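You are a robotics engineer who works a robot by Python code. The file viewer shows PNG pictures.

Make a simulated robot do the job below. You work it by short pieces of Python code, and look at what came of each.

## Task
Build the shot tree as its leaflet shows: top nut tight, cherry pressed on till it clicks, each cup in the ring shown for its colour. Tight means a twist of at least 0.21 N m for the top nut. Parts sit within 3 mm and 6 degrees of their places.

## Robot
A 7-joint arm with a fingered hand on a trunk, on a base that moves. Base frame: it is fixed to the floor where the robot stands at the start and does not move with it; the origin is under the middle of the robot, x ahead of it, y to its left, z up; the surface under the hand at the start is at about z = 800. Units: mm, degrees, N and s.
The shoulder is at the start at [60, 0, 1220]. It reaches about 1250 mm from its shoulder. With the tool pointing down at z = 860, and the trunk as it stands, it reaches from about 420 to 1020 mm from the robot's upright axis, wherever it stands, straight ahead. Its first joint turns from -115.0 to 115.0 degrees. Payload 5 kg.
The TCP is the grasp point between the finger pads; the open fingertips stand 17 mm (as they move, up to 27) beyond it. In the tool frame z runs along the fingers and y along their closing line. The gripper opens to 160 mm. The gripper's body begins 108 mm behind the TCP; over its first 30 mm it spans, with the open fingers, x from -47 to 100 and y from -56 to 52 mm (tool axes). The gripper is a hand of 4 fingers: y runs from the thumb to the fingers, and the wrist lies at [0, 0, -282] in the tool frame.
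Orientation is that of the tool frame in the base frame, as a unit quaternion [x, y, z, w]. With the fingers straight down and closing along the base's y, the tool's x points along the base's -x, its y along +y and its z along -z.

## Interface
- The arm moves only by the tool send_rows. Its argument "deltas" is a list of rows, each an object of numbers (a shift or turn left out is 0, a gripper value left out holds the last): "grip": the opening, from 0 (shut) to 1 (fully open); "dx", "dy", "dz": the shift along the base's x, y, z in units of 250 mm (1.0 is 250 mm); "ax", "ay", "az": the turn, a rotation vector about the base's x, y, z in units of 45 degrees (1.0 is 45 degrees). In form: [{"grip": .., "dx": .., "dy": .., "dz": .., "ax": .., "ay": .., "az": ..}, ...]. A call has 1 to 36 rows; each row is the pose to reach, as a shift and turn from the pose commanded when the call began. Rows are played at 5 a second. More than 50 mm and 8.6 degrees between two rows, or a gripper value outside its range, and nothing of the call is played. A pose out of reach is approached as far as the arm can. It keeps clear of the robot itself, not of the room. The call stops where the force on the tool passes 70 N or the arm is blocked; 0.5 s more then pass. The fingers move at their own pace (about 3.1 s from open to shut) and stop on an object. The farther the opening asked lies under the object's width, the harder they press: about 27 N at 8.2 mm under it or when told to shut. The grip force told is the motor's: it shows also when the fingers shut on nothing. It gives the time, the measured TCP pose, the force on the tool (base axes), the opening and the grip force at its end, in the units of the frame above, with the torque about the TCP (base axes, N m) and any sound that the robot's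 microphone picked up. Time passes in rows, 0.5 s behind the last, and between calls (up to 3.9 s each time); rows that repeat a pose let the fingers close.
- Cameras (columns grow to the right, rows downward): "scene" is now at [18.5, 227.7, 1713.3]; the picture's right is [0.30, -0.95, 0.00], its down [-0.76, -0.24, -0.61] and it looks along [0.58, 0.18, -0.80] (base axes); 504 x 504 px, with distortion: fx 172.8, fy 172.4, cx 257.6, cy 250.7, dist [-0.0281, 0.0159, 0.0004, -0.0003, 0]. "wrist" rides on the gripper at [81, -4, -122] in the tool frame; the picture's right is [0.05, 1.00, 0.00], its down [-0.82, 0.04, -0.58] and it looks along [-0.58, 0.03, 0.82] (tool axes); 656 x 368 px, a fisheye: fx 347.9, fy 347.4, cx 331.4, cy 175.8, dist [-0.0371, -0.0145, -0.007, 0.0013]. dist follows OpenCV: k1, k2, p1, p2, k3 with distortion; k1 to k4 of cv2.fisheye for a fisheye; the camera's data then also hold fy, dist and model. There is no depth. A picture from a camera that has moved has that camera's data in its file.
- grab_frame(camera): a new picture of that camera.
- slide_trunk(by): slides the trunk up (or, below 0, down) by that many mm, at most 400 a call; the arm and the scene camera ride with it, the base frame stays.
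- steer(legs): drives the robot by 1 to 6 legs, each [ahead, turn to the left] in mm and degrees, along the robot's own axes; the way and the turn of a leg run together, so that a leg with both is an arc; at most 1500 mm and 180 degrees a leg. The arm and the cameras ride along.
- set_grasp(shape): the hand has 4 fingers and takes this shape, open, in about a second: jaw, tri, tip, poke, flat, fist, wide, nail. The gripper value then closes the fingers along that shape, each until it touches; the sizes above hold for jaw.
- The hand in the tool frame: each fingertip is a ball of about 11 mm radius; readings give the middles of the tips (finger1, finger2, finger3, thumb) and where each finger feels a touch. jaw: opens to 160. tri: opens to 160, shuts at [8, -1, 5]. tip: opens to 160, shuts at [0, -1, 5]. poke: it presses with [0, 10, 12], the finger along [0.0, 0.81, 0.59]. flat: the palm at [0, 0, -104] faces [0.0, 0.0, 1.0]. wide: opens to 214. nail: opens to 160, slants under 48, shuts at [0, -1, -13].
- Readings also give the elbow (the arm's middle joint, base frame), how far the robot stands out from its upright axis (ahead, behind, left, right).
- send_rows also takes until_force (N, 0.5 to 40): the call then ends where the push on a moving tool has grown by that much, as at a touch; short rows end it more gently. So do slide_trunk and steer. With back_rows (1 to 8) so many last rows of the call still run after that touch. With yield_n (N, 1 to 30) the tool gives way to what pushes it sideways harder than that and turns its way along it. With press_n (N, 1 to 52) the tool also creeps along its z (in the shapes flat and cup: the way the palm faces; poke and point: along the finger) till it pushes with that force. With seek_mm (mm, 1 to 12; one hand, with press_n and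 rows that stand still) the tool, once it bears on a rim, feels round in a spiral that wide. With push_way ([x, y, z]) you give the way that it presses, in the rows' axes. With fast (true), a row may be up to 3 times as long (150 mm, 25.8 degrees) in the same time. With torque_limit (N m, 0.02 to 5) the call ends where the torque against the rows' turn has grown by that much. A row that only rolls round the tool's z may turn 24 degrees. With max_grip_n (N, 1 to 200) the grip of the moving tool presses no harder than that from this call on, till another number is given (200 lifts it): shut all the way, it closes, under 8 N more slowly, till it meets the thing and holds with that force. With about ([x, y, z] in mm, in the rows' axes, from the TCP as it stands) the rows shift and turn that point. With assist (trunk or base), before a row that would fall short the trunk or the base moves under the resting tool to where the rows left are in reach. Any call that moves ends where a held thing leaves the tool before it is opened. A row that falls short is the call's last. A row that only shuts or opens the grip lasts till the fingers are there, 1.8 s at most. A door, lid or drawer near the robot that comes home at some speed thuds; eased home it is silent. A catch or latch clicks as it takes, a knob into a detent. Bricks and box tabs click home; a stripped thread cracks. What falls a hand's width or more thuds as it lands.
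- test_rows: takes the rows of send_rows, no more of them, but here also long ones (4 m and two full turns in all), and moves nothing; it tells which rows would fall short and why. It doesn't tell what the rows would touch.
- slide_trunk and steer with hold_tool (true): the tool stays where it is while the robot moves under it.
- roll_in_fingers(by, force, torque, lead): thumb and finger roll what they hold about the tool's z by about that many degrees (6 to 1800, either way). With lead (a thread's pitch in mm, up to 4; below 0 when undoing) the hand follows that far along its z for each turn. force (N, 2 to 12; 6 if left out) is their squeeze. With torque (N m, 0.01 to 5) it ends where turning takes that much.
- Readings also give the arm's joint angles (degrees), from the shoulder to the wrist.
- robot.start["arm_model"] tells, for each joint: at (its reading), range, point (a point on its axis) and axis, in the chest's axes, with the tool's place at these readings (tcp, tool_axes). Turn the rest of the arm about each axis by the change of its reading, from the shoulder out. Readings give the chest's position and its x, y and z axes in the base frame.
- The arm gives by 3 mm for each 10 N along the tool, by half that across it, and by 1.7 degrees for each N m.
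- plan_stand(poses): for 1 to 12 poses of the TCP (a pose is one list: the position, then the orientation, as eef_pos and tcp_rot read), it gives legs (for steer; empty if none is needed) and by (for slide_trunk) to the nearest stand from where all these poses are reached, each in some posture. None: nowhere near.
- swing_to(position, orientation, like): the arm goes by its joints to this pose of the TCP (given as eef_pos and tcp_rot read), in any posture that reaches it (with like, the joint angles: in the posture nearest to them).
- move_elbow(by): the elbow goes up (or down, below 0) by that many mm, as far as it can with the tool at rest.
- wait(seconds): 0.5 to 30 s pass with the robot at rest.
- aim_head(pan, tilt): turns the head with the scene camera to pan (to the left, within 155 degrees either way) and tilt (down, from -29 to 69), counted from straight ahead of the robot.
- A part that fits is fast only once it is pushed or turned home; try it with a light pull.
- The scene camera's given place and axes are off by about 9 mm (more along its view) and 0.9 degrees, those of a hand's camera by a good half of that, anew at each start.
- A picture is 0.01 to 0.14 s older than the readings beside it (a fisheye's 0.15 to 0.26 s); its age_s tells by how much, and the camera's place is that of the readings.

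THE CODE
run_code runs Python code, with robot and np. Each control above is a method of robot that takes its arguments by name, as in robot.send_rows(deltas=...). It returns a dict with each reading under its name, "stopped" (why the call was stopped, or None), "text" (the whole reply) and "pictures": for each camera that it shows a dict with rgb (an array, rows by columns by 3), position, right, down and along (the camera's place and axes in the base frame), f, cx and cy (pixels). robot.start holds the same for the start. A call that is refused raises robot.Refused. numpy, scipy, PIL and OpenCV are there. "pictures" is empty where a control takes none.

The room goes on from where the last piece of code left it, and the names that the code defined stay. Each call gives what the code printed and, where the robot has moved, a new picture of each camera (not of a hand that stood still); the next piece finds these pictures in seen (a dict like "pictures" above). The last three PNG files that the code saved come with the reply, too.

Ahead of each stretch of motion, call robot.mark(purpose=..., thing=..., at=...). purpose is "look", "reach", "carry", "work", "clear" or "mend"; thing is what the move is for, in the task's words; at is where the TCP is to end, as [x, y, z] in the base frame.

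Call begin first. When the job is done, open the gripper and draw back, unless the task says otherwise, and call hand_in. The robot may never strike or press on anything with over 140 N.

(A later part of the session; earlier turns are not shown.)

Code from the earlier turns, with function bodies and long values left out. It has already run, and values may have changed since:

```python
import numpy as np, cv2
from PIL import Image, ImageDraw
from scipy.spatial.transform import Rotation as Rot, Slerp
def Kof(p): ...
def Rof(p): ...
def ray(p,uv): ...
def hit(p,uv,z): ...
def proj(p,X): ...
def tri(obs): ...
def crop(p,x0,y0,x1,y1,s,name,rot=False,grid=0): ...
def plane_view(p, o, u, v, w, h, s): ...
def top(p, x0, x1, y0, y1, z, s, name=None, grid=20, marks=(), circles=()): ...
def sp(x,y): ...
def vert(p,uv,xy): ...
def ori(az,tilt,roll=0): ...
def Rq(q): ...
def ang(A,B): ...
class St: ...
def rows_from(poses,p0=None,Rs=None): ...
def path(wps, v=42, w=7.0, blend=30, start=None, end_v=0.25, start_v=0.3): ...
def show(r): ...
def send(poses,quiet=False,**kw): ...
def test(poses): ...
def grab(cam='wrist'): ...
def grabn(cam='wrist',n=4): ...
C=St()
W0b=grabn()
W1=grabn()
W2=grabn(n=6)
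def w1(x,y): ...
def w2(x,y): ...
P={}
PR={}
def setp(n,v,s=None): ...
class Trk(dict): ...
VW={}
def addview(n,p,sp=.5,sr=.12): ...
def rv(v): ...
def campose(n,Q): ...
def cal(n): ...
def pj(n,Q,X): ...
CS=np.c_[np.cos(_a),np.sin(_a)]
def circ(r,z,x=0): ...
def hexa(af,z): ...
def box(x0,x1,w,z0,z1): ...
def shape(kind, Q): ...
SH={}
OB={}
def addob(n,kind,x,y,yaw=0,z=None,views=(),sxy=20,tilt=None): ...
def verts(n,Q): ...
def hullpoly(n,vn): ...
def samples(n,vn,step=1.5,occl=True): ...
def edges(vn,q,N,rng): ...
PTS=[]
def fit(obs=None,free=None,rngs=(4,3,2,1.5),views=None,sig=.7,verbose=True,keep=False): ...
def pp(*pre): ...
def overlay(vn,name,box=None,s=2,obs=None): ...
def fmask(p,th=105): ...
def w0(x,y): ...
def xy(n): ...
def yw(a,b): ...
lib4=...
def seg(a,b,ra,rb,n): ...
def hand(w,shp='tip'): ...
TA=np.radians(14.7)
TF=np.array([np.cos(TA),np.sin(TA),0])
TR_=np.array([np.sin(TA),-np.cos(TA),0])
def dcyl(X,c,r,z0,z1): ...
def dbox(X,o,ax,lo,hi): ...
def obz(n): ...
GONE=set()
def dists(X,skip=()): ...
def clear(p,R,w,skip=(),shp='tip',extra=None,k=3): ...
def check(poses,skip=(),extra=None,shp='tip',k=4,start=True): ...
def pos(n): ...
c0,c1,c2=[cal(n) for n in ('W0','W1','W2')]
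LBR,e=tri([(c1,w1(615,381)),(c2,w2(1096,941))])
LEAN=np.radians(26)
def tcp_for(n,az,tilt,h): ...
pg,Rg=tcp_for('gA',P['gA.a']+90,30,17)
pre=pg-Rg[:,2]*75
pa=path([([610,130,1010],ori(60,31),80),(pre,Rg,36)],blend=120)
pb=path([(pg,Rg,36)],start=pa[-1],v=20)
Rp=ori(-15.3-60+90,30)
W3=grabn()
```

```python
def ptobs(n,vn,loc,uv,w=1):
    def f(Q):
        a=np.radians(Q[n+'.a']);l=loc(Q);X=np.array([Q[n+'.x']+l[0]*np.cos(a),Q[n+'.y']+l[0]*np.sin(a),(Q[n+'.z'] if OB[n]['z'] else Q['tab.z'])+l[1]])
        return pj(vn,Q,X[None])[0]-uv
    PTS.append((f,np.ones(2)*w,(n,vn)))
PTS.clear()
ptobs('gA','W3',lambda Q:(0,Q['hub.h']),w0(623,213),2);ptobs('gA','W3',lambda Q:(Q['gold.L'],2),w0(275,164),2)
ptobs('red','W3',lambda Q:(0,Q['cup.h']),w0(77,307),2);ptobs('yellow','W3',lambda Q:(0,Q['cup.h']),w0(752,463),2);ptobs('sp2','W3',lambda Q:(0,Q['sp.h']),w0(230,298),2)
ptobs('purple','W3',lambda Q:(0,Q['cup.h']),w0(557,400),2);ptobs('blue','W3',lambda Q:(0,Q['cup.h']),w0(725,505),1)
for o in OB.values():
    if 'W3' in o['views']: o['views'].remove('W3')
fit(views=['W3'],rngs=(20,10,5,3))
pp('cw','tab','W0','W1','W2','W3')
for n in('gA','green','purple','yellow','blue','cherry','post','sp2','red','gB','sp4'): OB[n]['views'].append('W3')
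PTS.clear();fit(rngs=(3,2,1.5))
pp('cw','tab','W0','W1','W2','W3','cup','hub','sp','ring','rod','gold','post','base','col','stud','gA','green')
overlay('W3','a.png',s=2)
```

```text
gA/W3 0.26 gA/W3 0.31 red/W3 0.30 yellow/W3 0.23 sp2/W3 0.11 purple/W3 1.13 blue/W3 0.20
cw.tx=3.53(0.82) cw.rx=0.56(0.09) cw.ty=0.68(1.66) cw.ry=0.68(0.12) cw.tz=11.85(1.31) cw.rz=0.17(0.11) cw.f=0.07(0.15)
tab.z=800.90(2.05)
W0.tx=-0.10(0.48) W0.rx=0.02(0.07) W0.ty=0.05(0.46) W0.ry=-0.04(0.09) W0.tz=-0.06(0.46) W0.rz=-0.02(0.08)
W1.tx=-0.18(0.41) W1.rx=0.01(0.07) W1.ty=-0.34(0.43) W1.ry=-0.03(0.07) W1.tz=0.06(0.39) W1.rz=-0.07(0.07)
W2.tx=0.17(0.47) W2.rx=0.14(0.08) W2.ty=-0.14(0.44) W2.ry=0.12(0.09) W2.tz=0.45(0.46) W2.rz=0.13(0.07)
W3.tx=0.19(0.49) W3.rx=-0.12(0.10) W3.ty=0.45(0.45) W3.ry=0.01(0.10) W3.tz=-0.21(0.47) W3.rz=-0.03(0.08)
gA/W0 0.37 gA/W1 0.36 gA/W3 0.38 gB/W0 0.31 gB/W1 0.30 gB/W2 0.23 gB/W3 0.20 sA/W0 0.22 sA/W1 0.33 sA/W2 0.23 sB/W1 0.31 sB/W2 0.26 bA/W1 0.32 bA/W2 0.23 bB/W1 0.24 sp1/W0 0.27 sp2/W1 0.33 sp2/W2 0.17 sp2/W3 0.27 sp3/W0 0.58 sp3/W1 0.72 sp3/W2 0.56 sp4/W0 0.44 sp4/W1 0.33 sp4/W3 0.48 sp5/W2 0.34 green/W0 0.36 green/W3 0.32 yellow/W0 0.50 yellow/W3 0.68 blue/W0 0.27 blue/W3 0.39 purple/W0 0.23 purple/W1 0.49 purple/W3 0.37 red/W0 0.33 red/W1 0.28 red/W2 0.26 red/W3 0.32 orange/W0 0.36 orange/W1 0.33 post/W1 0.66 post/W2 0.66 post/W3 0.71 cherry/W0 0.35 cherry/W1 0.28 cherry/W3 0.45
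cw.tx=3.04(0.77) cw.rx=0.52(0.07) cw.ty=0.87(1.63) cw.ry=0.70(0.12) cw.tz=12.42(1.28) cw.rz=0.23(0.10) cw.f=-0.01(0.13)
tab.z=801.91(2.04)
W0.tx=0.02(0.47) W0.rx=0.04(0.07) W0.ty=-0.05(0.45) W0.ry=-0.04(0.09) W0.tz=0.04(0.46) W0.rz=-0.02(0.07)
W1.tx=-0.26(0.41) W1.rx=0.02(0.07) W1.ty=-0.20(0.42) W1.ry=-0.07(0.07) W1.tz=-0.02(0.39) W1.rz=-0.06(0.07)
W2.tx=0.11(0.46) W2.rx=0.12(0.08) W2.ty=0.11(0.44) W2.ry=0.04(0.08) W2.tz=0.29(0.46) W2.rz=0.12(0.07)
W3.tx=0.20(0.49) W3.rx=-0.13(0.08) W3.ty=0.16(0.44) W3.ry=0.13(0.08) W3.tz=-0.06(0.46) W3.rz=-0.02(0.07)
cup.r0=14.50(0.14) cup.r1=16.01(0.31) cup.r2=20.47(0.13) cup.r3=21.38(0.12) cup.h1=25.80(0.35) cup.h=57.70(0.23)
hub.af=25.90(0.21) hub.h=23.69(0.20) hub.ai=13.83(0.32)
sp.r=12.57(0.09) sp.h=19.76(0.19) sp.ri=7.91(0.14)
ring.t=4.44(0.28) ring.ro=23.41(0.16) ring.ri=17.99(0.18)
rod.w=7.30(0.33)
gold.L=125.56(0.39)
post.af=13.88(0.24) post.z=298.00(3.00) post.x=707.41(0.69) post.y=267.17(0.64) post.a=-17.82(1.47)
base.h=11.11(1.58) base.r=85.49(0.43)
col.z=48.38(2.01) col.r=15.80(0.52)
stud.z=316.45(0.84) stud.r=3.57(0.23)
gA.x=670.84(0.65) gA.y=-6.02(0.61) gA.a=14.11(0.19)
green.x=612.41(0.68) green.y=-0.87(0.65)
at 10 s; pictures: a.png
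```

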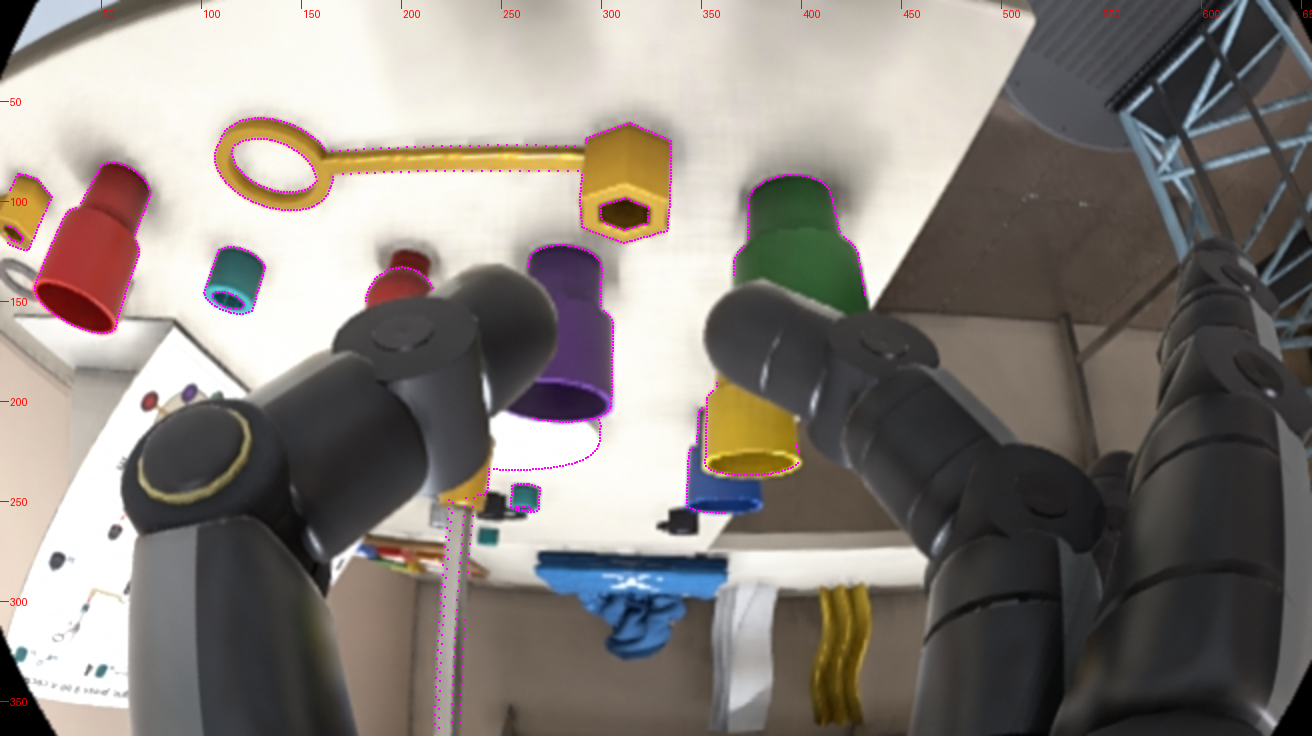

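```python
PR['cw.tz']=(0,8);PR['cw.tx']=(0,4);PR['cw.ty']=(0,4)
fit(rngs=(1.5,1.5),verbose=False);pp('cw','tab','gA','post')
def toolview(vn,name,x=0,s=4,tips=None):
    W=VW[vn];cam=cal(vn);R=W['R'];p=W['tcp']
    im=plane_view(cam,p+R@[x,-130,40],R[:,1],-R[:,2],280,140,s);I=Image.fromarray(im);d=ImageDraw.Draw(I)
    for y in range(-120,150,10):
        for z in range(-100,41,10):
            a,b=(y+130)*s,(40-z)*s;d.ellipse([a-1,b-1,a+1,b+1],fill=(255,0,0))
        d.text(((y+130)*s,0),str(y),fill=(255,0,0))
    for z in range(-90,41,10): d.text((0,(40-z)*s),str(z),fill=(255,0,0))
    I.save(name)
toolview('W3','a.png',s=5);toolview('W1','b.png',s=5)
def tipover(vn,tips,name,box_=(180,110,460,220),s=5):
    W=VW[vn];cam=cal(vn);I=crop(W,*box_,s,name,grid=10);d=ImageDraw.Draw(I)
    for t in tips:
        X=W['tcp']+W['R']@t;v=X-cam['position'];v/=np.linalg.norm(v);a=np.cross(v,[0,0,1]);a/=np.linalg.norm(a);b=np.cross(v,a)
        for q in proj(cam,X+11*(CS[:,:1]*a+CS[:,1:]*b)):
            x,y=(q[0]-box_[0]+.5)*s,(q[1]-box_[1]+.5)*s;d.ellipse([x-1.5,y-1.5,x+1.5,y+1.5],fill=(0,255,0))
    I.save(name)
tipover('W3',np.array([[0,28.5,6],[0,-30.5,4]]),'c.png')
print((W3['position']-W3['tcp'])@W3['R'])
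```

```text
cw.tx=3.79(0.81) cw.rx=0.53(0.07) cw.ty=-0.86(1.74) cw.ry=0.61(0.12) cw.tz=14.09(1.38) cw.rz=0.30(0.10) cw.f=-0.06(0.14)
tab.z=799.71(2.18)
gA.x=670.42(0.67) gA.y=-5.61(0.62) gA.a=13.99(0.19)
post.af=13.87(0.24) post.z=298.00(3.00) post.x=707.55(0.69) post.y=267.57(0.65) post.a=-17.94(1.45)
[  83.    -5.  -121.1]
at 10 s; pictures: a.png, b.png, c.png
```

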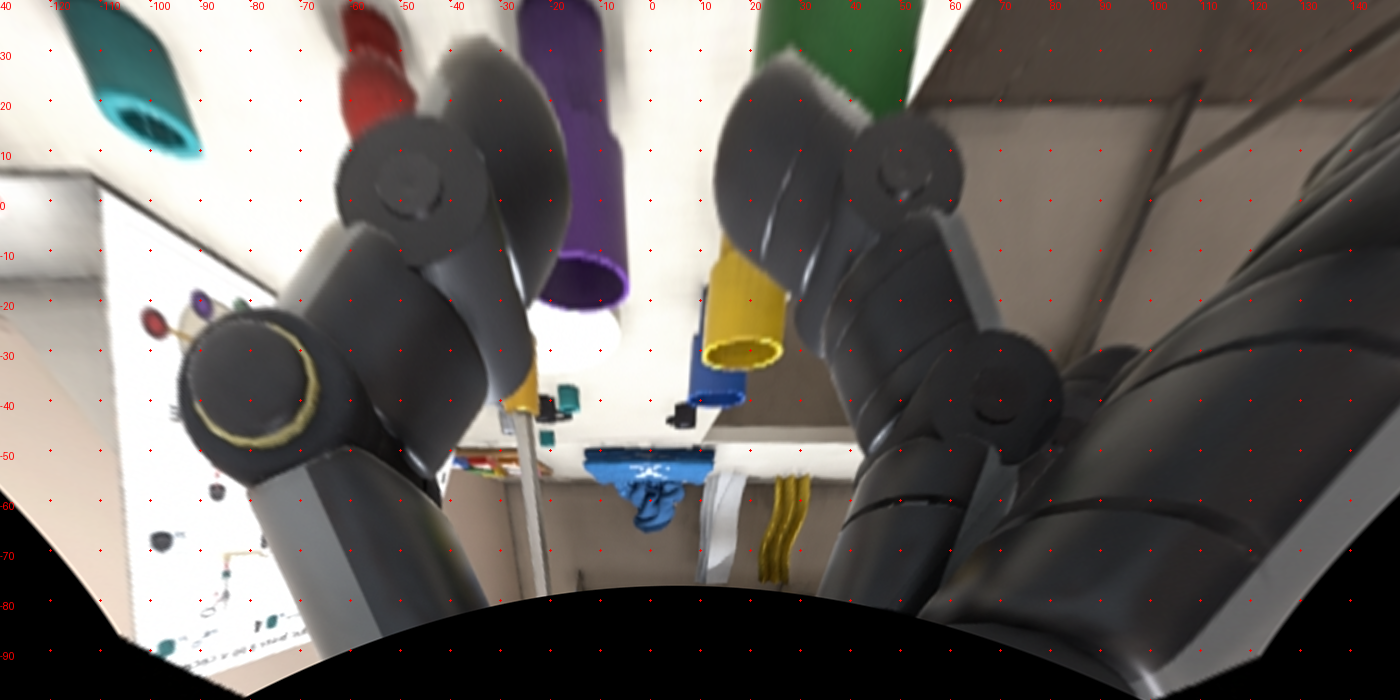

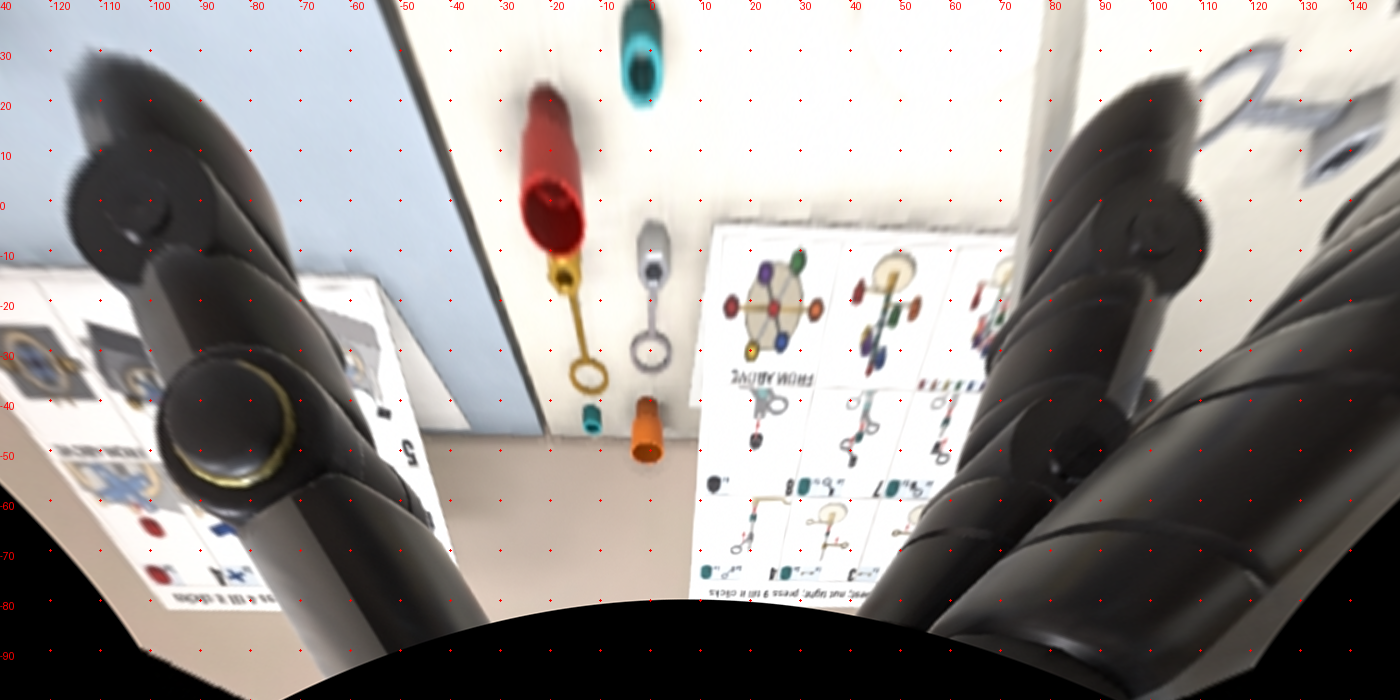

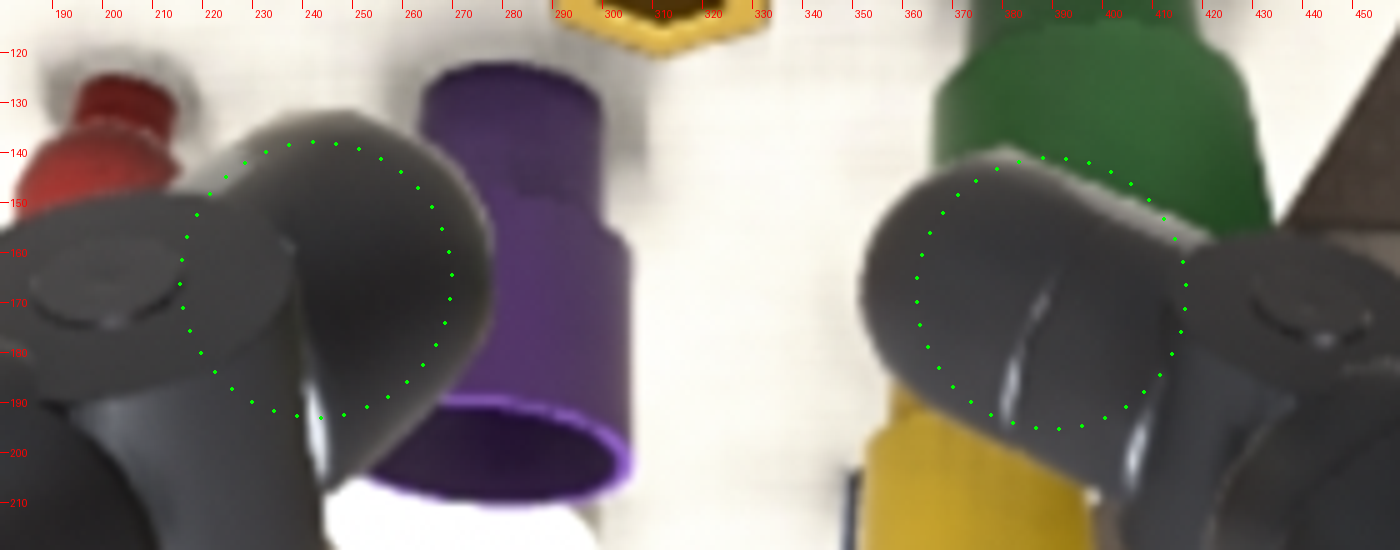

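```python
r=robot.wait(seconds=0.5);show(r);C.r=r
p=grab();Rt=Rq(r['tcp_rot']);pt=np.array(r['eef_pos']);print((p['position']-pt)@Rt,p['position'],W3['position'])
print(np.round(Rt.T@Rof(p),4).tolist()); print(r['text'])
AM=robot.start['arm_model']
def fk(r,q=None):
    q=np.array(r['joint angles'] if q is None else q,float);R=np.eye(3);t=np.zeros(3);pts=[]
    for i in range(7):
        a=np.array(AM['axis'][i]);c=np.array(AM['point'][i]);pts.append(R@c+t)
        Ri=Rot.from_rotvec(a/np.linalg.norm(a)*np.radians(q[i]-AM['at'][i])).as_matrix()
        t=R@(c-Ri@c)+t;R=R@Ri
    Rc=np.array(r['chest axes']).T;pc=np.array(r['chest position'])
    return Rc@(R@AM['tcp']+t)+pc,Rc@R@np.array(AM['tool_axes']).T,np.array(pts)@Rc.T+pc
print(fk(r)[0],ang(fk(r)[1],Rt))
```

```text
t 10.7 pos [676.  -50.8 888.9] cmd [676.5 -51.9 888.4] dR 0.33 F [-0.6, -0.4, 0.5] T [-0.01, -0.01, -0.02] w 35.5 ff 0.0 stopped None
  q [21.7, 50.0, 7.4, 100.5, -152.8, -48.6, -51.5] tips [[29.9, 124.0, -15.4], [1.4, 28.1, 6.3], [-30.4, 124.3, -15.9], [-0.1, -30.8, 4.3]]
  > mean force: [0.07, -0.13, -0.29]
[  83.    -5.1 -121.1] [ 712.2 -178.   952.8] [ 712.2 -178.2  952.3]
[[0.0497, -0.8143, -0.5784], [0.9988, 0.0403, 0.0291], [-0.0003, -0.5791, 0.8153]]
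time: 10.7
eef_pos: [676.0, -50.8, 888.9]
tcp_rot: [0.761, -0.596, -0.201, -0.16]
wrist_force: [-0.6, -0.4, 0.5]
mean force: [0.07, -0.13, -0.29]
wrist_torque: [-0.01, -0.01, -0.02]
gripper_width: 35.5
finger_force: 0.0
shape: tip
fingertips: [[29.9, 124.0, -15.4], [1.4, 28.1, 6.3], [-30.4, 124.3, -15.9], [-0.1, -30.8, 4.3]]
joint angles: [21.7, 50.0, 7.4, 100.5, -152.8, -48.6, -51.5]
elbow: [444.1, -148.2, 1509.1]
trunk travel left (down, up): [-575.0, 415.0]
robot x, y, heading: [0.1, -0.8, 0.0]
stands out: [778.0, 310.0, 350.0, 350.0]
chest position: [0.0, 0.4, 1218.6]
chest axes: [[1.0, 0.0, -0.0001], [0.0, 1.0, 0.0], [0.0001, 0.0, 1.0]]
head pan, tilt: [17.4, 52.7]
[676.  -51.1 885.7] 0.14336891687951667
at 11 s; pictures: scene, wrist
```

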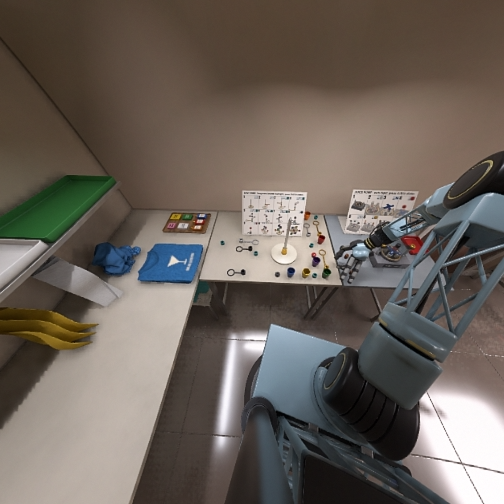

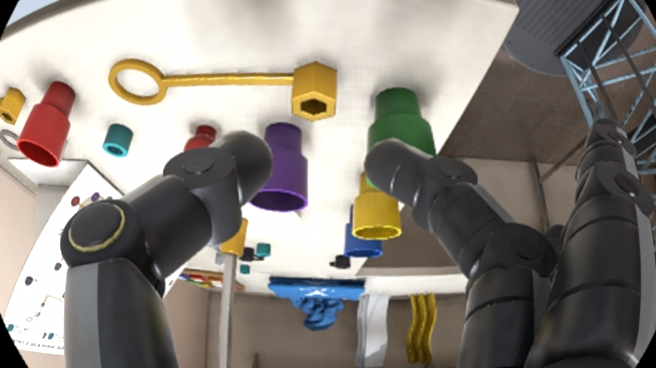

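```python
lib5=r'''
MP=np.array([81.,-4,-122]);_M=np.array([[0.051,-0.8155,-0.5765],[0.9987,0.0422,0.029],[0.0007,-0.5772,0.8166]]);_U,_S,_V=np.linalg.svd(_M);MR=_U@_V
def snap(name,n=3,wait=True,obs=()):
    if wait: C.r=robot.wait(seconds=0.5)
    p=grabn('wrist',n);p['rd']=p['tcp'];p['rdR']=p['R'];p['R']=Rof(p)@MR.T;p['tcp']=p['position']-p['R']@MP
    p['cmd']=C.p.copy();p['cmdR']=C.R.copy();p['tips']=np.array(C.r['fingertips']);p['w']=C.r['gripper_width']
    addview(name,p);p['mask']=fmask2(p)
    for o in obs:
        if name not in OB[o]['views']: OB[o]['views'].append(name)
    return p
def hand(w,shp='tip'):
    S=[];N=[];u=(w-30)/130.
    def add(n,s): S.append(s);N.extend([n]*len(s))
    def chain(n,x,pts,rs):
        for i in range(len(pts)-1): add(n+'%d'%i,seg([x,*pts[i]],[x,*pts[i+1]],rs[i],rs[i+1],7))
    b=4*u*(1-u)
    F=[(w/2+11,6),(43+42*u+1.5*b,-12-10*u-2*b),(58.7+12.3*u+2*b,-50-7*u),(46,-104)]
    T=[(-w/2-13,4),(-39.6-44.4*u-1.5*b,-17.5-3.5*u-b),(-61.5-3.5*u-3*b,-53-7*u),(-42,-104)]
    chain('f2_',0,F,[11,11.5,12.5,13]);chain('th_',0,T,[11.5,13,16,16])
    for x in(30,-30):
        if shp=='tip' or (shp=='tri' and x<0): add('idle%d'%x,seg([x,124,-15],[x,46,-104],11.5,13.5,14))
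        else: chain('f%d_'%x,x,F,[11,11.5,12.5,13])
    add('palm',np.array([[x,y,z,12] for x in np.linspace(-35,35,5) for y in np.linspace(-44,40,6) for z in(-116,-135,-160)]))
    add('cam',np.array([[x,y,z,10] for x in np.linspace(50,90,4) for y in np.linspace(-34,26,5) for z in(-114,-135)]))
    add('wrist',seg([0,0,-190],[0,0,-290],55,62,5))
    return np.concatenate(S),N
def fmask2(p):
    S,N=hand(p['w'],C.r['shape']);m=np.zeros(p['rgb'].shape[:2],np.uint8);cam=cal(p['name'])
    for s,n in zip(S,N):
        if n in('palm','cam','wrist'): continue
        X=p['tcp']+p['R']@s[:3];v=X-cam['position'];D=np.linalg.norm(v);v/=D
        if v@cam['along']<.1: continue
        a=np.cross(v,[0.1,0.2,1]);a/=np.linalg.norm(a);b=np.cross(v,a)
        cv2.fillConvexPoly(m,np.round(proj(cam,X+(s[3]+1.2)*(CS[::2,:1]*a+CS[::2,1:]*b))).astype(np.int32),1)
    return m>0
'''
open('lib5.py','w').write(lib5); exec(lib5)
W3=snap('W3',wait=False)
for W in(W0b,W1,W2): W['rd']=W['tcp'];W['R']=Rof(W)@MR.T;W['tcp']=W['position']-W['R']@MP;print(W['tcp']-W['rd'])
for n in('W1','W2'):
    for k in 'xyz': PR[n+'.t'+k]=(0,1.);PR[n+'.r'+k]=(0,.2)
fit(rngs=(2.5,1.5,1.5),verbose=False);pp('cw','tab','W3','gA','green','post')
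tipover('W3',np.array([[0,28.8,6],[0,-30.8,4]]),'c.png')
Image.fromarray(np.where(W3['mask'][...,None],W3['rgb']//2+np.array([100,0,0],np.uint8),W3['rgb'])).resize((1312,736)).save('b.png')
def tcp_for(n,az,tilt,h,fo=0,lo=0):
    R=ori(az,tilt);a=np.radians(az); return pos(n)+[fo*np.cos(a)-lo*np.sin(a),fo*np.sin(a)+lo*np.cos(a),h]-R@[0,-1,5],R
for az in(104,107,164,161,-16):
  for tilt in(30,38):
    p,R=tcp_for('gA',az,tilt,16.5,-2);print(az,tilt,clear(p,R,35,skip=('gA',),k=3))
```

```text
[-0.5  1.3  1.1]
[-0.7  1.7  1.8]
[0.1 0.5 0.9]
cw.tx=3.16(0.89) cw.rx=0.57(0.08) cw.ty=-0.20(2.02) cw.ry=0.60(0.14) cw.tz=13.90(1.59) cw.rz=0.29(0.12) cw.f=-0.06(0.14)
tab.z=800.23(2.51)
W3.tx=0.12(0.49) W3.rx=-0.03(0.09) W3.ty=0.04(0.46) W3.ry=0.08(0.09) W3.tz=-0.05(0.47) W3.rz=0.00(0.08)
gA.x=670.78(0.73) gA.y=-6.35(0.68) gA.a=14.00(0.21)
green.x=612.34(0.74) green.y=-0.94(0.72)
post.af=13.81(0.25) post.z=298.00(3.00) post.x=707.82(0.86) post.y=266.92(0.84) post.a=-17.84(1.50)
104 30 [(-1.6, 'green', 'f2_0'), (4.6, 'table', 'f2_0'), (29.6, 'bush0', 'cam')]
104 38 [(-0.6, 'green', 'f2_0'), (2.3, 'table', 'idle30'), (9.9, 'bush0', 'cam')]
107 30 [(0.4, 'green', 'f2_0'), (4.6, 'table', 'f2_0'), (29.6, 'bush0', 'cam')]
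107 38 [(1.3, 'green', 'f2_0'), (2.3, 'table', 'idle30'), (9.9, 'bush0', 'cam')]
164 30 [(1.5, 'bush0', 'idle30'), (4.0, 'purple', 'th_1'), (4.6, 'table', 'f2_0')]
164 38 [(1.5, 'bush0', 'idle30'), (2.3, 'table', 'idle30'), (6.9, 'purple', 'th_1')]
161 30 [(4.2, 'bush0', 'idle30'), (4.6, 'table', 'f2_0'), (6.7, 'purple', 'th_1')]
161 38 [(2.3, 'table', 'idle30'), (4.3, 'bush0', 'idle30'), (9.2, 'purple', 'th_0')]
-16 30 [(-14.8, 'purple', 'f2_1'), (4.6, 'table', 'f2_0'), (14.6, 'cherry', 'idle-30')]
-16 38 [(-12.1, 'purple', 'f2_1'), (2.3, 'table', 'idle30'), (13.2, 'green', 'th_2')]
at 11 s; pictures: c.png, b.png
```

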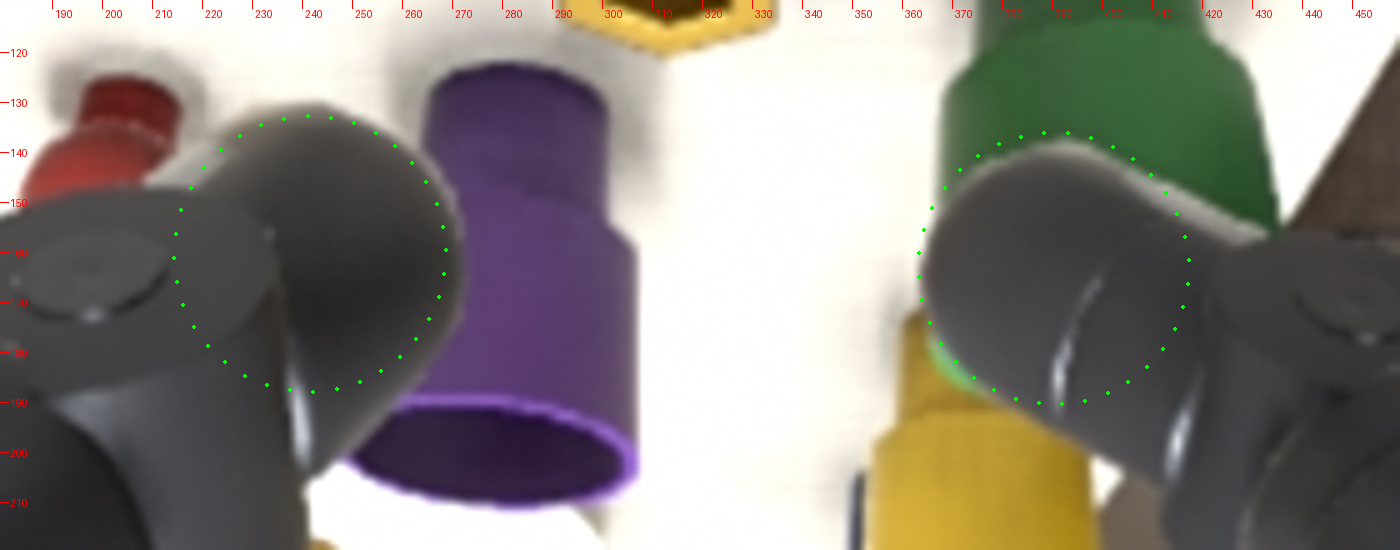

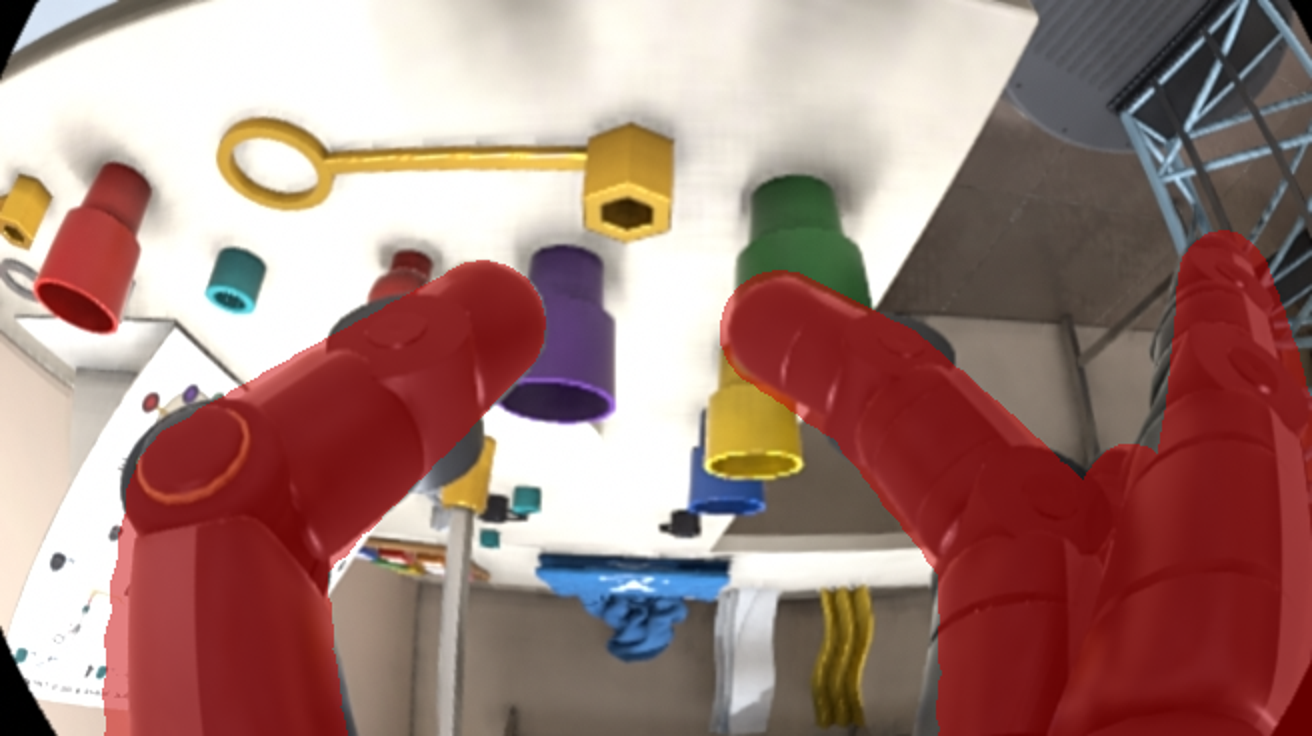

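```python
lib6=r'''
def tocmd(p,R,W):
    # command that brings the camera-derived tool pose to (p,R), by the bias seen in view W
    return p-(W['tcp']-W['cmd']),R
def rerr(A,B): return np.degrees(Rot.from_matrix(A@B.T).as_rotvec())
'''
exec(lib6);open('lib6.py','w').write(lib6)
pg,Rg=tcp_for('gA',106.5,33,16.5,-2.5);print(clear(pg,Rg,33,skip=('gA',)),pg,W3['tcp']-W3['cmd'],rerr(W3['R'],W3['cmdR']))
pc,Rc=tocmd(pg,Rg,W3)
pa=path([(pc-Rg[:,2]*16,Rc,33)],v=22);check(pa)
r=send(pa)
W4=snap('W4',obs=('gA','green','purple','cherry','sp2','red','yellow'))
fit(rngs=(3,2,1.5),verbose=False);pp('cw','tab','W4','gA','green')
print(W4['tcp']-W4['cmd'],rerr(W4['R'],W4['cmdR']))
overlay('W4','a.png',s=2)
```

```text
[(1.2, 'green', 'f2_0'), (4.7, 'table', 'f2_0'), (22.3, 'bush0', 'cam')] [671.3 -11.6 820.9] [ 0.8  0.3 -1. ] [-0.1 -0.2 -0.1]
rows 6 clear [(6.4, 'gA', 'th_0', 5), (8.4, 'green', 'f2_0', 5), (19.0, 'table', 'f2_0', 5), (36.7, 'bush0', 'cam', 5)]
t 12.5 pos [673.3 -20.7 833.6] cmd [673.  -20.3 835.3] dR 0.15 F [0.6, 0.7, 0.5] T [-0.01, 0.02, 0.02] w 33.7 ff 0.1 stopped None
  q [16.7, 55.7, 3.3, 98.3, -146.1, -49.6, -58.6] tips [[30.3, 124.5, -14.7], [1.4, 28.1, 6.3], [-29.4, 125.1, -15.4], [1.0, -29.9, 3.8]]
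  > joints allow a turn about the tool's z of: [250.0, -120.0]
cw.tx=3.58(0.85) cw.rx=0.59(0.07) cw.ty=0.05(1.98) cw.ry=0.55(0.13) cw.tz=13.90(1.48) cw.rz=0.29(0.10) cw.f=-0.14(0.13)
tab.z=800.61(2.41)
W4.tx=0.16(0.39) W4.rx=0.03(0.08) W4.ty=-0.21(0.37) W4.ry=-0.07(0.08) W4.tz=-0.16(0.37) W4.rz=0.02(0.07)
gA.x=670.60(0.70) gA.y=-6.27(0.60) gA.a=13.98(0.19)
green.x=612.22(0.71) green.y=-1.02(0.65)
[ 0.6  0.8 -1.3] [0.1 0.1 0.1]
at 13 s; pictures: scene, wrist, a.png
```

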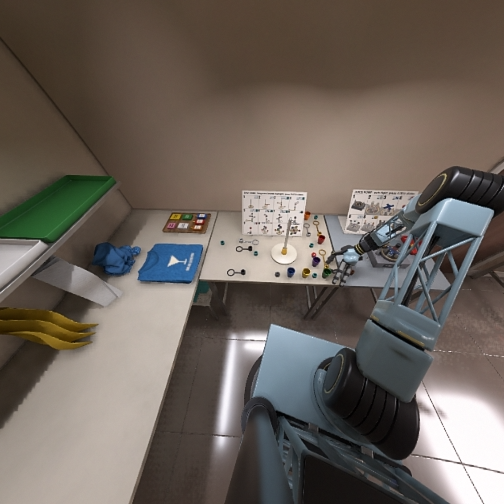

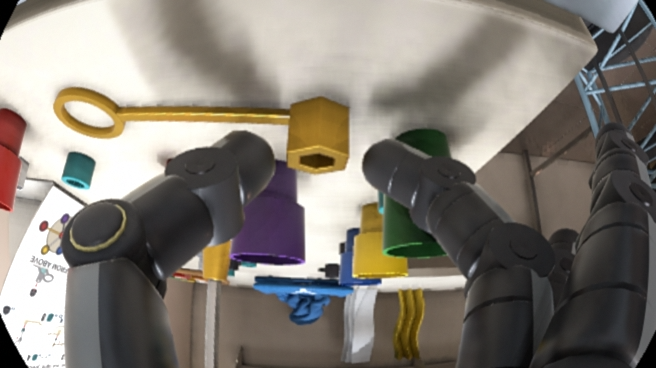

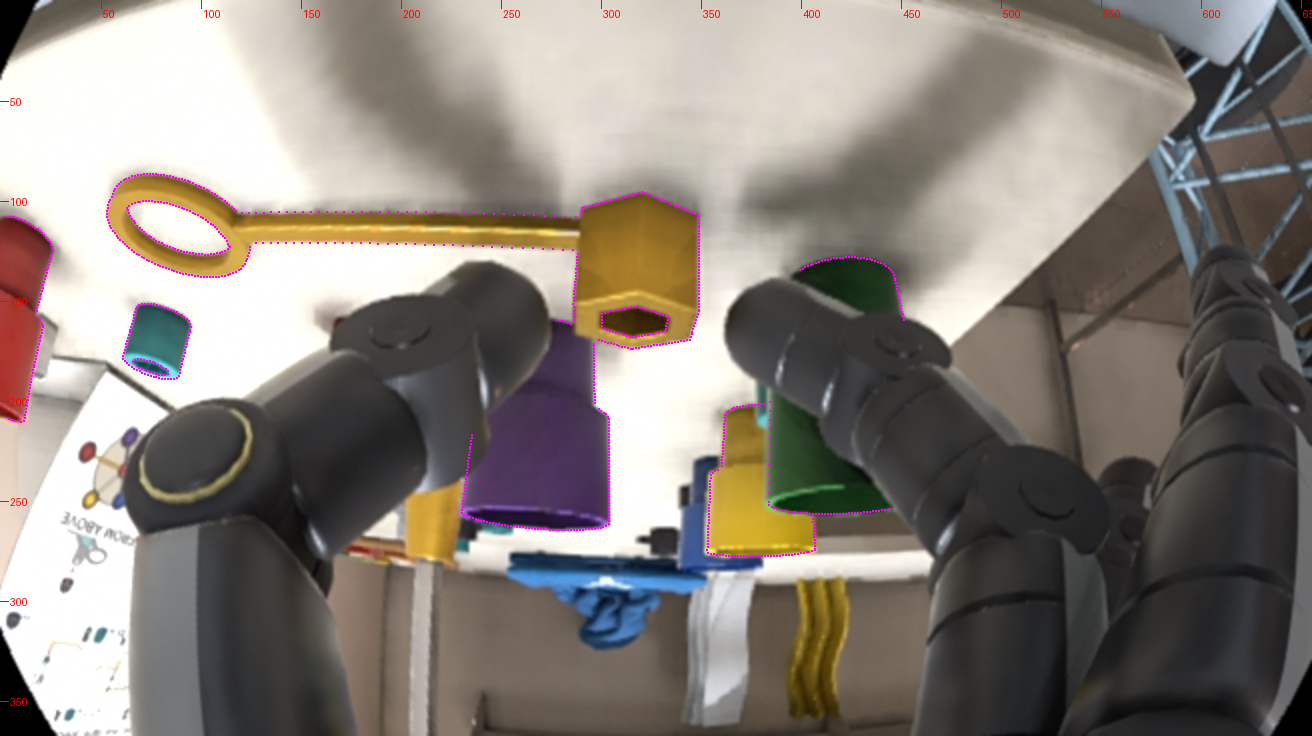

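```python
pg,Rg=tcp_for('gA',106.5,33,16.5,-2.3)
pc,Rc=tocmd(pg,Rg,W4)
r=send(path([(pc,Rc,33)],v=10),until_force=4)
if not r['stopped']:
    r=send([(C.p,C.R,0)]*2,max_grip_n=16)
W5=snap('W5',obs=('gA','green','purple','post'));show(C.r)
overlay('W5','a.png',s=2)
```

```text
t 14.5 pos [670.5 -13.7 823.2] cmd [670.5 -13.7 823.2] dR 0.00 F [0.1, 0.6, 1.1] T [0.01, -0.01, 0.04] w 34.1 ff 0.1 stopped stopped in row 4: the force on the tool changed by as much as was asked; the commanded pose now lies on the row's line, as far along as the tool got
  q [16.5, 56.5, 3.5, 98.6, -145.5, -48.6, -59.1] tips [[30.3, 124.5, -14.7], [1.4, 28.1, 6.3], [-29.4, 125.1, -15.4], [1.0, -29.9, 3.8]]
  > touch: [-, -, -, [7.4, -33.2, 18.9]]
  > joints allow a turn about the tool's z of: [250.0, -120.0]
  > stopped in row 4: the force on the tool changed by as much as was asked; the commanded pose now lies on the row's line, as far along as the tool got
t 15.1 pos [670.6 -13.7 823.2] cmd [670.5 -13.7 823.2] dR 0.16 F [-0.3, 0.1, 1.3] T [0.04, -0.04, 0.02] w 34.1 ff 0.1 stopped None
  q [16.5, 56.5, 3.5, 98.5, -145.5, -48.7, -59.1] tips [[30.3, 124.5, -14.7], [1.4, 28.1, 6.3], [-29.4, 125.1, -15.4], [1.0, -29.9, 3.8]]
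  > mean force: [-0.06, -0.05, 1.0]
  > touch: [-, -, -, [8.7, -33.2, 18.7]]
at 15 s; pictures: scene, wrist, a.png
```

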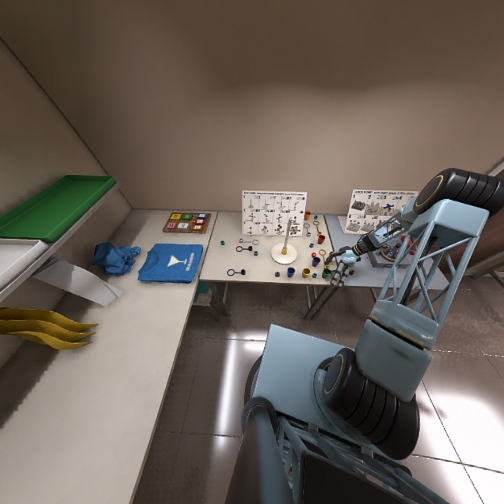

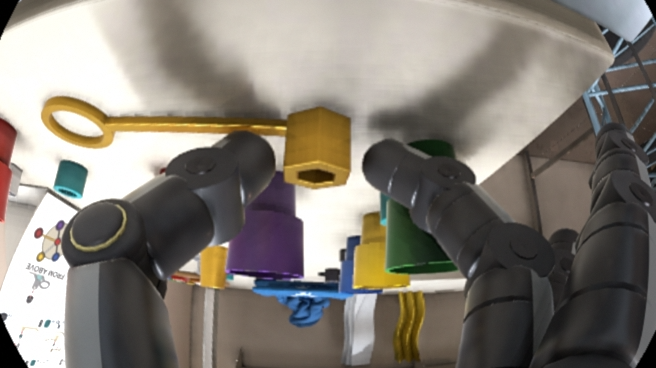

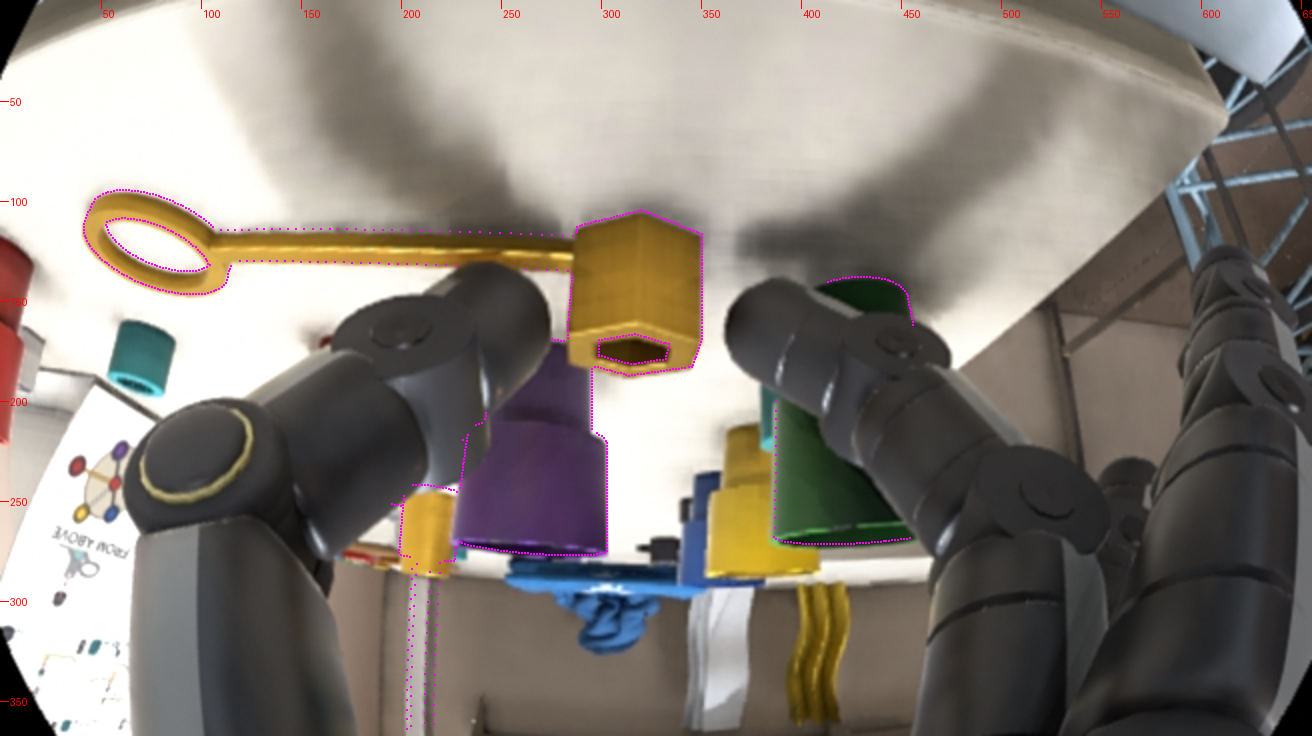

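```python
Rc=Rg
r=send([(C.p+[0,0.6,1.2],Rc,33),(C.p+[0,0.6,1.2],Rc,0),(C.p+[0,0.6,1.2],Rc,0)],max_grip_n=16)
W6=snap('W6');show(C.r)
overlay('W6','a.png',s=2,obs=['gA','green'])
```

```text
t 16.7 pos [671.  -12.6 825.7] cmd [670.5 -13.1 824.4] dR 0.07 F [-0.6, 0.5, 0.3] T [-0.03, 0.0, 0.0] w 21.8 ff 15.5 stopped None
  q [15.2, 56.3, 1.8, 98.6, -143.9, -49.3, -60.1] tips [[29.6, 107.2, -2.2], [-0.1, 20.0, 6.0], [-30.1, 106.5, -2.1], [-0.6, -22.9, 4.0]]
  > mean force: [-0.23, 0.11, 0.11]
  > touch: [-, [0.1, 14.2, 6.7], -, [0.3, -12.1, 3.9]]
  > joints allow a turn about the tool's z of: [250.0, -120.0]
t 17.2 pos [670.7 -12.8 826.2] cmd [670.5 -13.1 824.4] dR 0.41 F [-1.1, 0.0, 0.8] T [-0.09, 0.15, 0.0] w 21.8 ff 16.1 stopped None
  q [15.0, 56.3, 1.7, 98.6, -144.0, -49.5, -59.8] tips [[30.1, 101.1, 1.7], [-0.1, 20.0, 6.0], [-30.3, 98.1, 3.0], [-0.6, -22.9, 4.0]]
  > mean force: [-0.82, -0.24, 0.82]
  > touch: [[34.8, 101.3, 9.6], [-0.3, 12.3, 5.8], -, [0.6, -13.2, 4.3]]
at 17 s; pictures: scene, wrist, a.png
```

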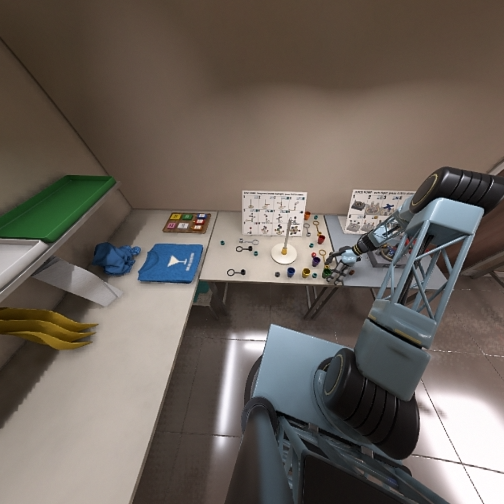

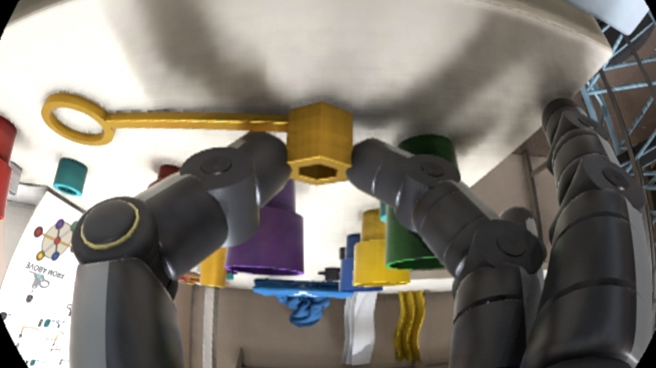

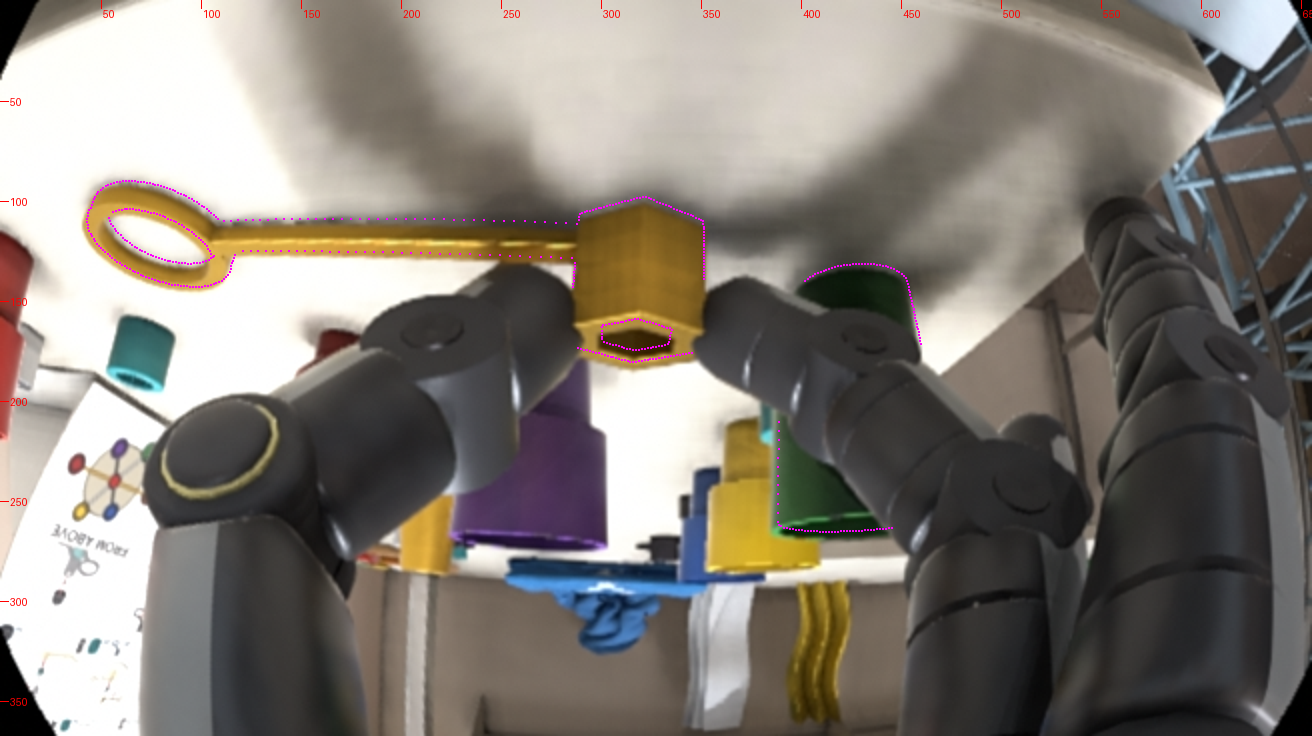

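```python
OB['post']['views']+=['W4'];setp('col.z',56,4)
fit(rngs=(3,2,1.5),verbose=False);pp('cw','tab','post','col','base','stud','hub')
def held_from(n,W):
    Ro=rv([0,0,P[n+'.a']])
    if OB[n]['tilt']: Ro=rv([P[n+'.u'],P[n+'.v'],0])@Ro
    o,Rc=campose(W['name'],P);p=VW[W['name']]
    # tool frame that goes with this view's own correction
    t=np.array([P['cw.t'+k] for k in 'xyz']);Rm=rv([P['cw.r'+k] for k in 'xyz'])
    Rraw=Rc@Rm.T;oraw=o-Rraw@t;Rt=Rraw@MR.T;pt=oraw-Rt@MP
    return Rt.T@(pos(n)-pt),Rt.T@Ro
def tool_for(H,p,yaw):
    R=rv([0,0,yaw])@H[1].T;return np.array(p)-R@H[0],R
def held_spheres(kind,H):
    if kind in('gold','silv','blak'):
        L=P[kind+'.L'];S=np.r_[[[0,0,12,17]],seg([15,0,2],[L-22,0,2],4,4,10),np.c_[circ(21,2,L)[::3],np.full(12,3.5)]]
    elif kind=='sp': S=np.array([[0,0,10,15.]])
    elif kind=='cup': S=np.r_[np.c_[circ(11,4)[::4],np.full(9,4)],np.c_[circ(17,29)[::3],np.full(12,4)],np.c_[circ(17.5,54)[::3],np.full(12,4)]]
    elif kind=='nut': S=np.array([[0,0,10,16.]])
    else: S=np.array([[0,0,21,15.],[0,0,5,7]])
    return np.c_[S[:,:3]@H[1].T+H[0],S[:,3]]
H=held_from('gA',W6);print(H)
GONE.add('gA')
ztop=P['tab.z']+P['stud.z']
pt_,Rt_=tool_for(H,[P['post.x'],P['post.y'],ztop+22],P['post.a']-60)
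print(pt_,np.degrees(np.arctan2(Rt_[1,2],Rt_[0,2])))
Rmid=Slerp([0,1],Rot.from_matrix([C.R,Rt_]))([.55]).as_matrix()[0]
pa=path([(C.p+[3,-14,45],C.R,0),(C.p+[5,-10,130],C.R,0),([690,130,pt_[2]+10],Rmid,0),(pt_,Rt_,0)],blend=70,v=38)
pa=[(p,R,22) for p,R,g in pa];check(pa,extra=held_spheres('gold',H),k=6);test(pa)
```

```text
cw.tx=3.49(0.83) cw.rx=0.59(0.07) cw.ty=0.28(1.97) cw.ry=0.56(0.13) cw.tz=14.03(1.44) cw.rz=0.28(0.09) cw.f=-0.14(0.13)
tab.z=801.15(2.38)
post.af=13.91(0.21) post.z=298.00(3.00) post.x=707.69(0.75) post.y=266.89(0.74) post.a=-18.16(1.19)
col.z=57.44(0.73) col.r=15.37(0.23)
base.h=11.08(0.64) base.r=85.65(0.43)
stud.z=316.35(0.90) stud.r=3.55(0.23)
hub.af=25.92(0.15) hub.h=23.75(0.13) hub.ai=13.89(0.26)
(array([ 8.9, -0.7, 26.1]), array([[ 0. , -0.8, -0.5],
       [-1. , -0. ,  0. ],
       [-0. ,  0.5, -0.8]]))
[ 701.   265.7 1166.2] 14.720204575707898
rows 20 clear [(-5.0, 'table', 'held', 0), (5.4, 'green', 'f2_0', 0), (17.4, 'post', 'held', 19), (28.3, 'bush0', 'cam', 0), (28.3, 'bush1', 'cam', 0), (35.7, 'purple', 'held', 0)]
every row is in reach
fingertips at the last pose, as now bent (base frame): [[653.0, 357.0, 1151.0], [699.0, 286.0, 1163.0], [703.0, 367.0, 1183.0], [709.0, 244.0, 1165.0]]
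at 17 s; pictures: scene, wrist
```

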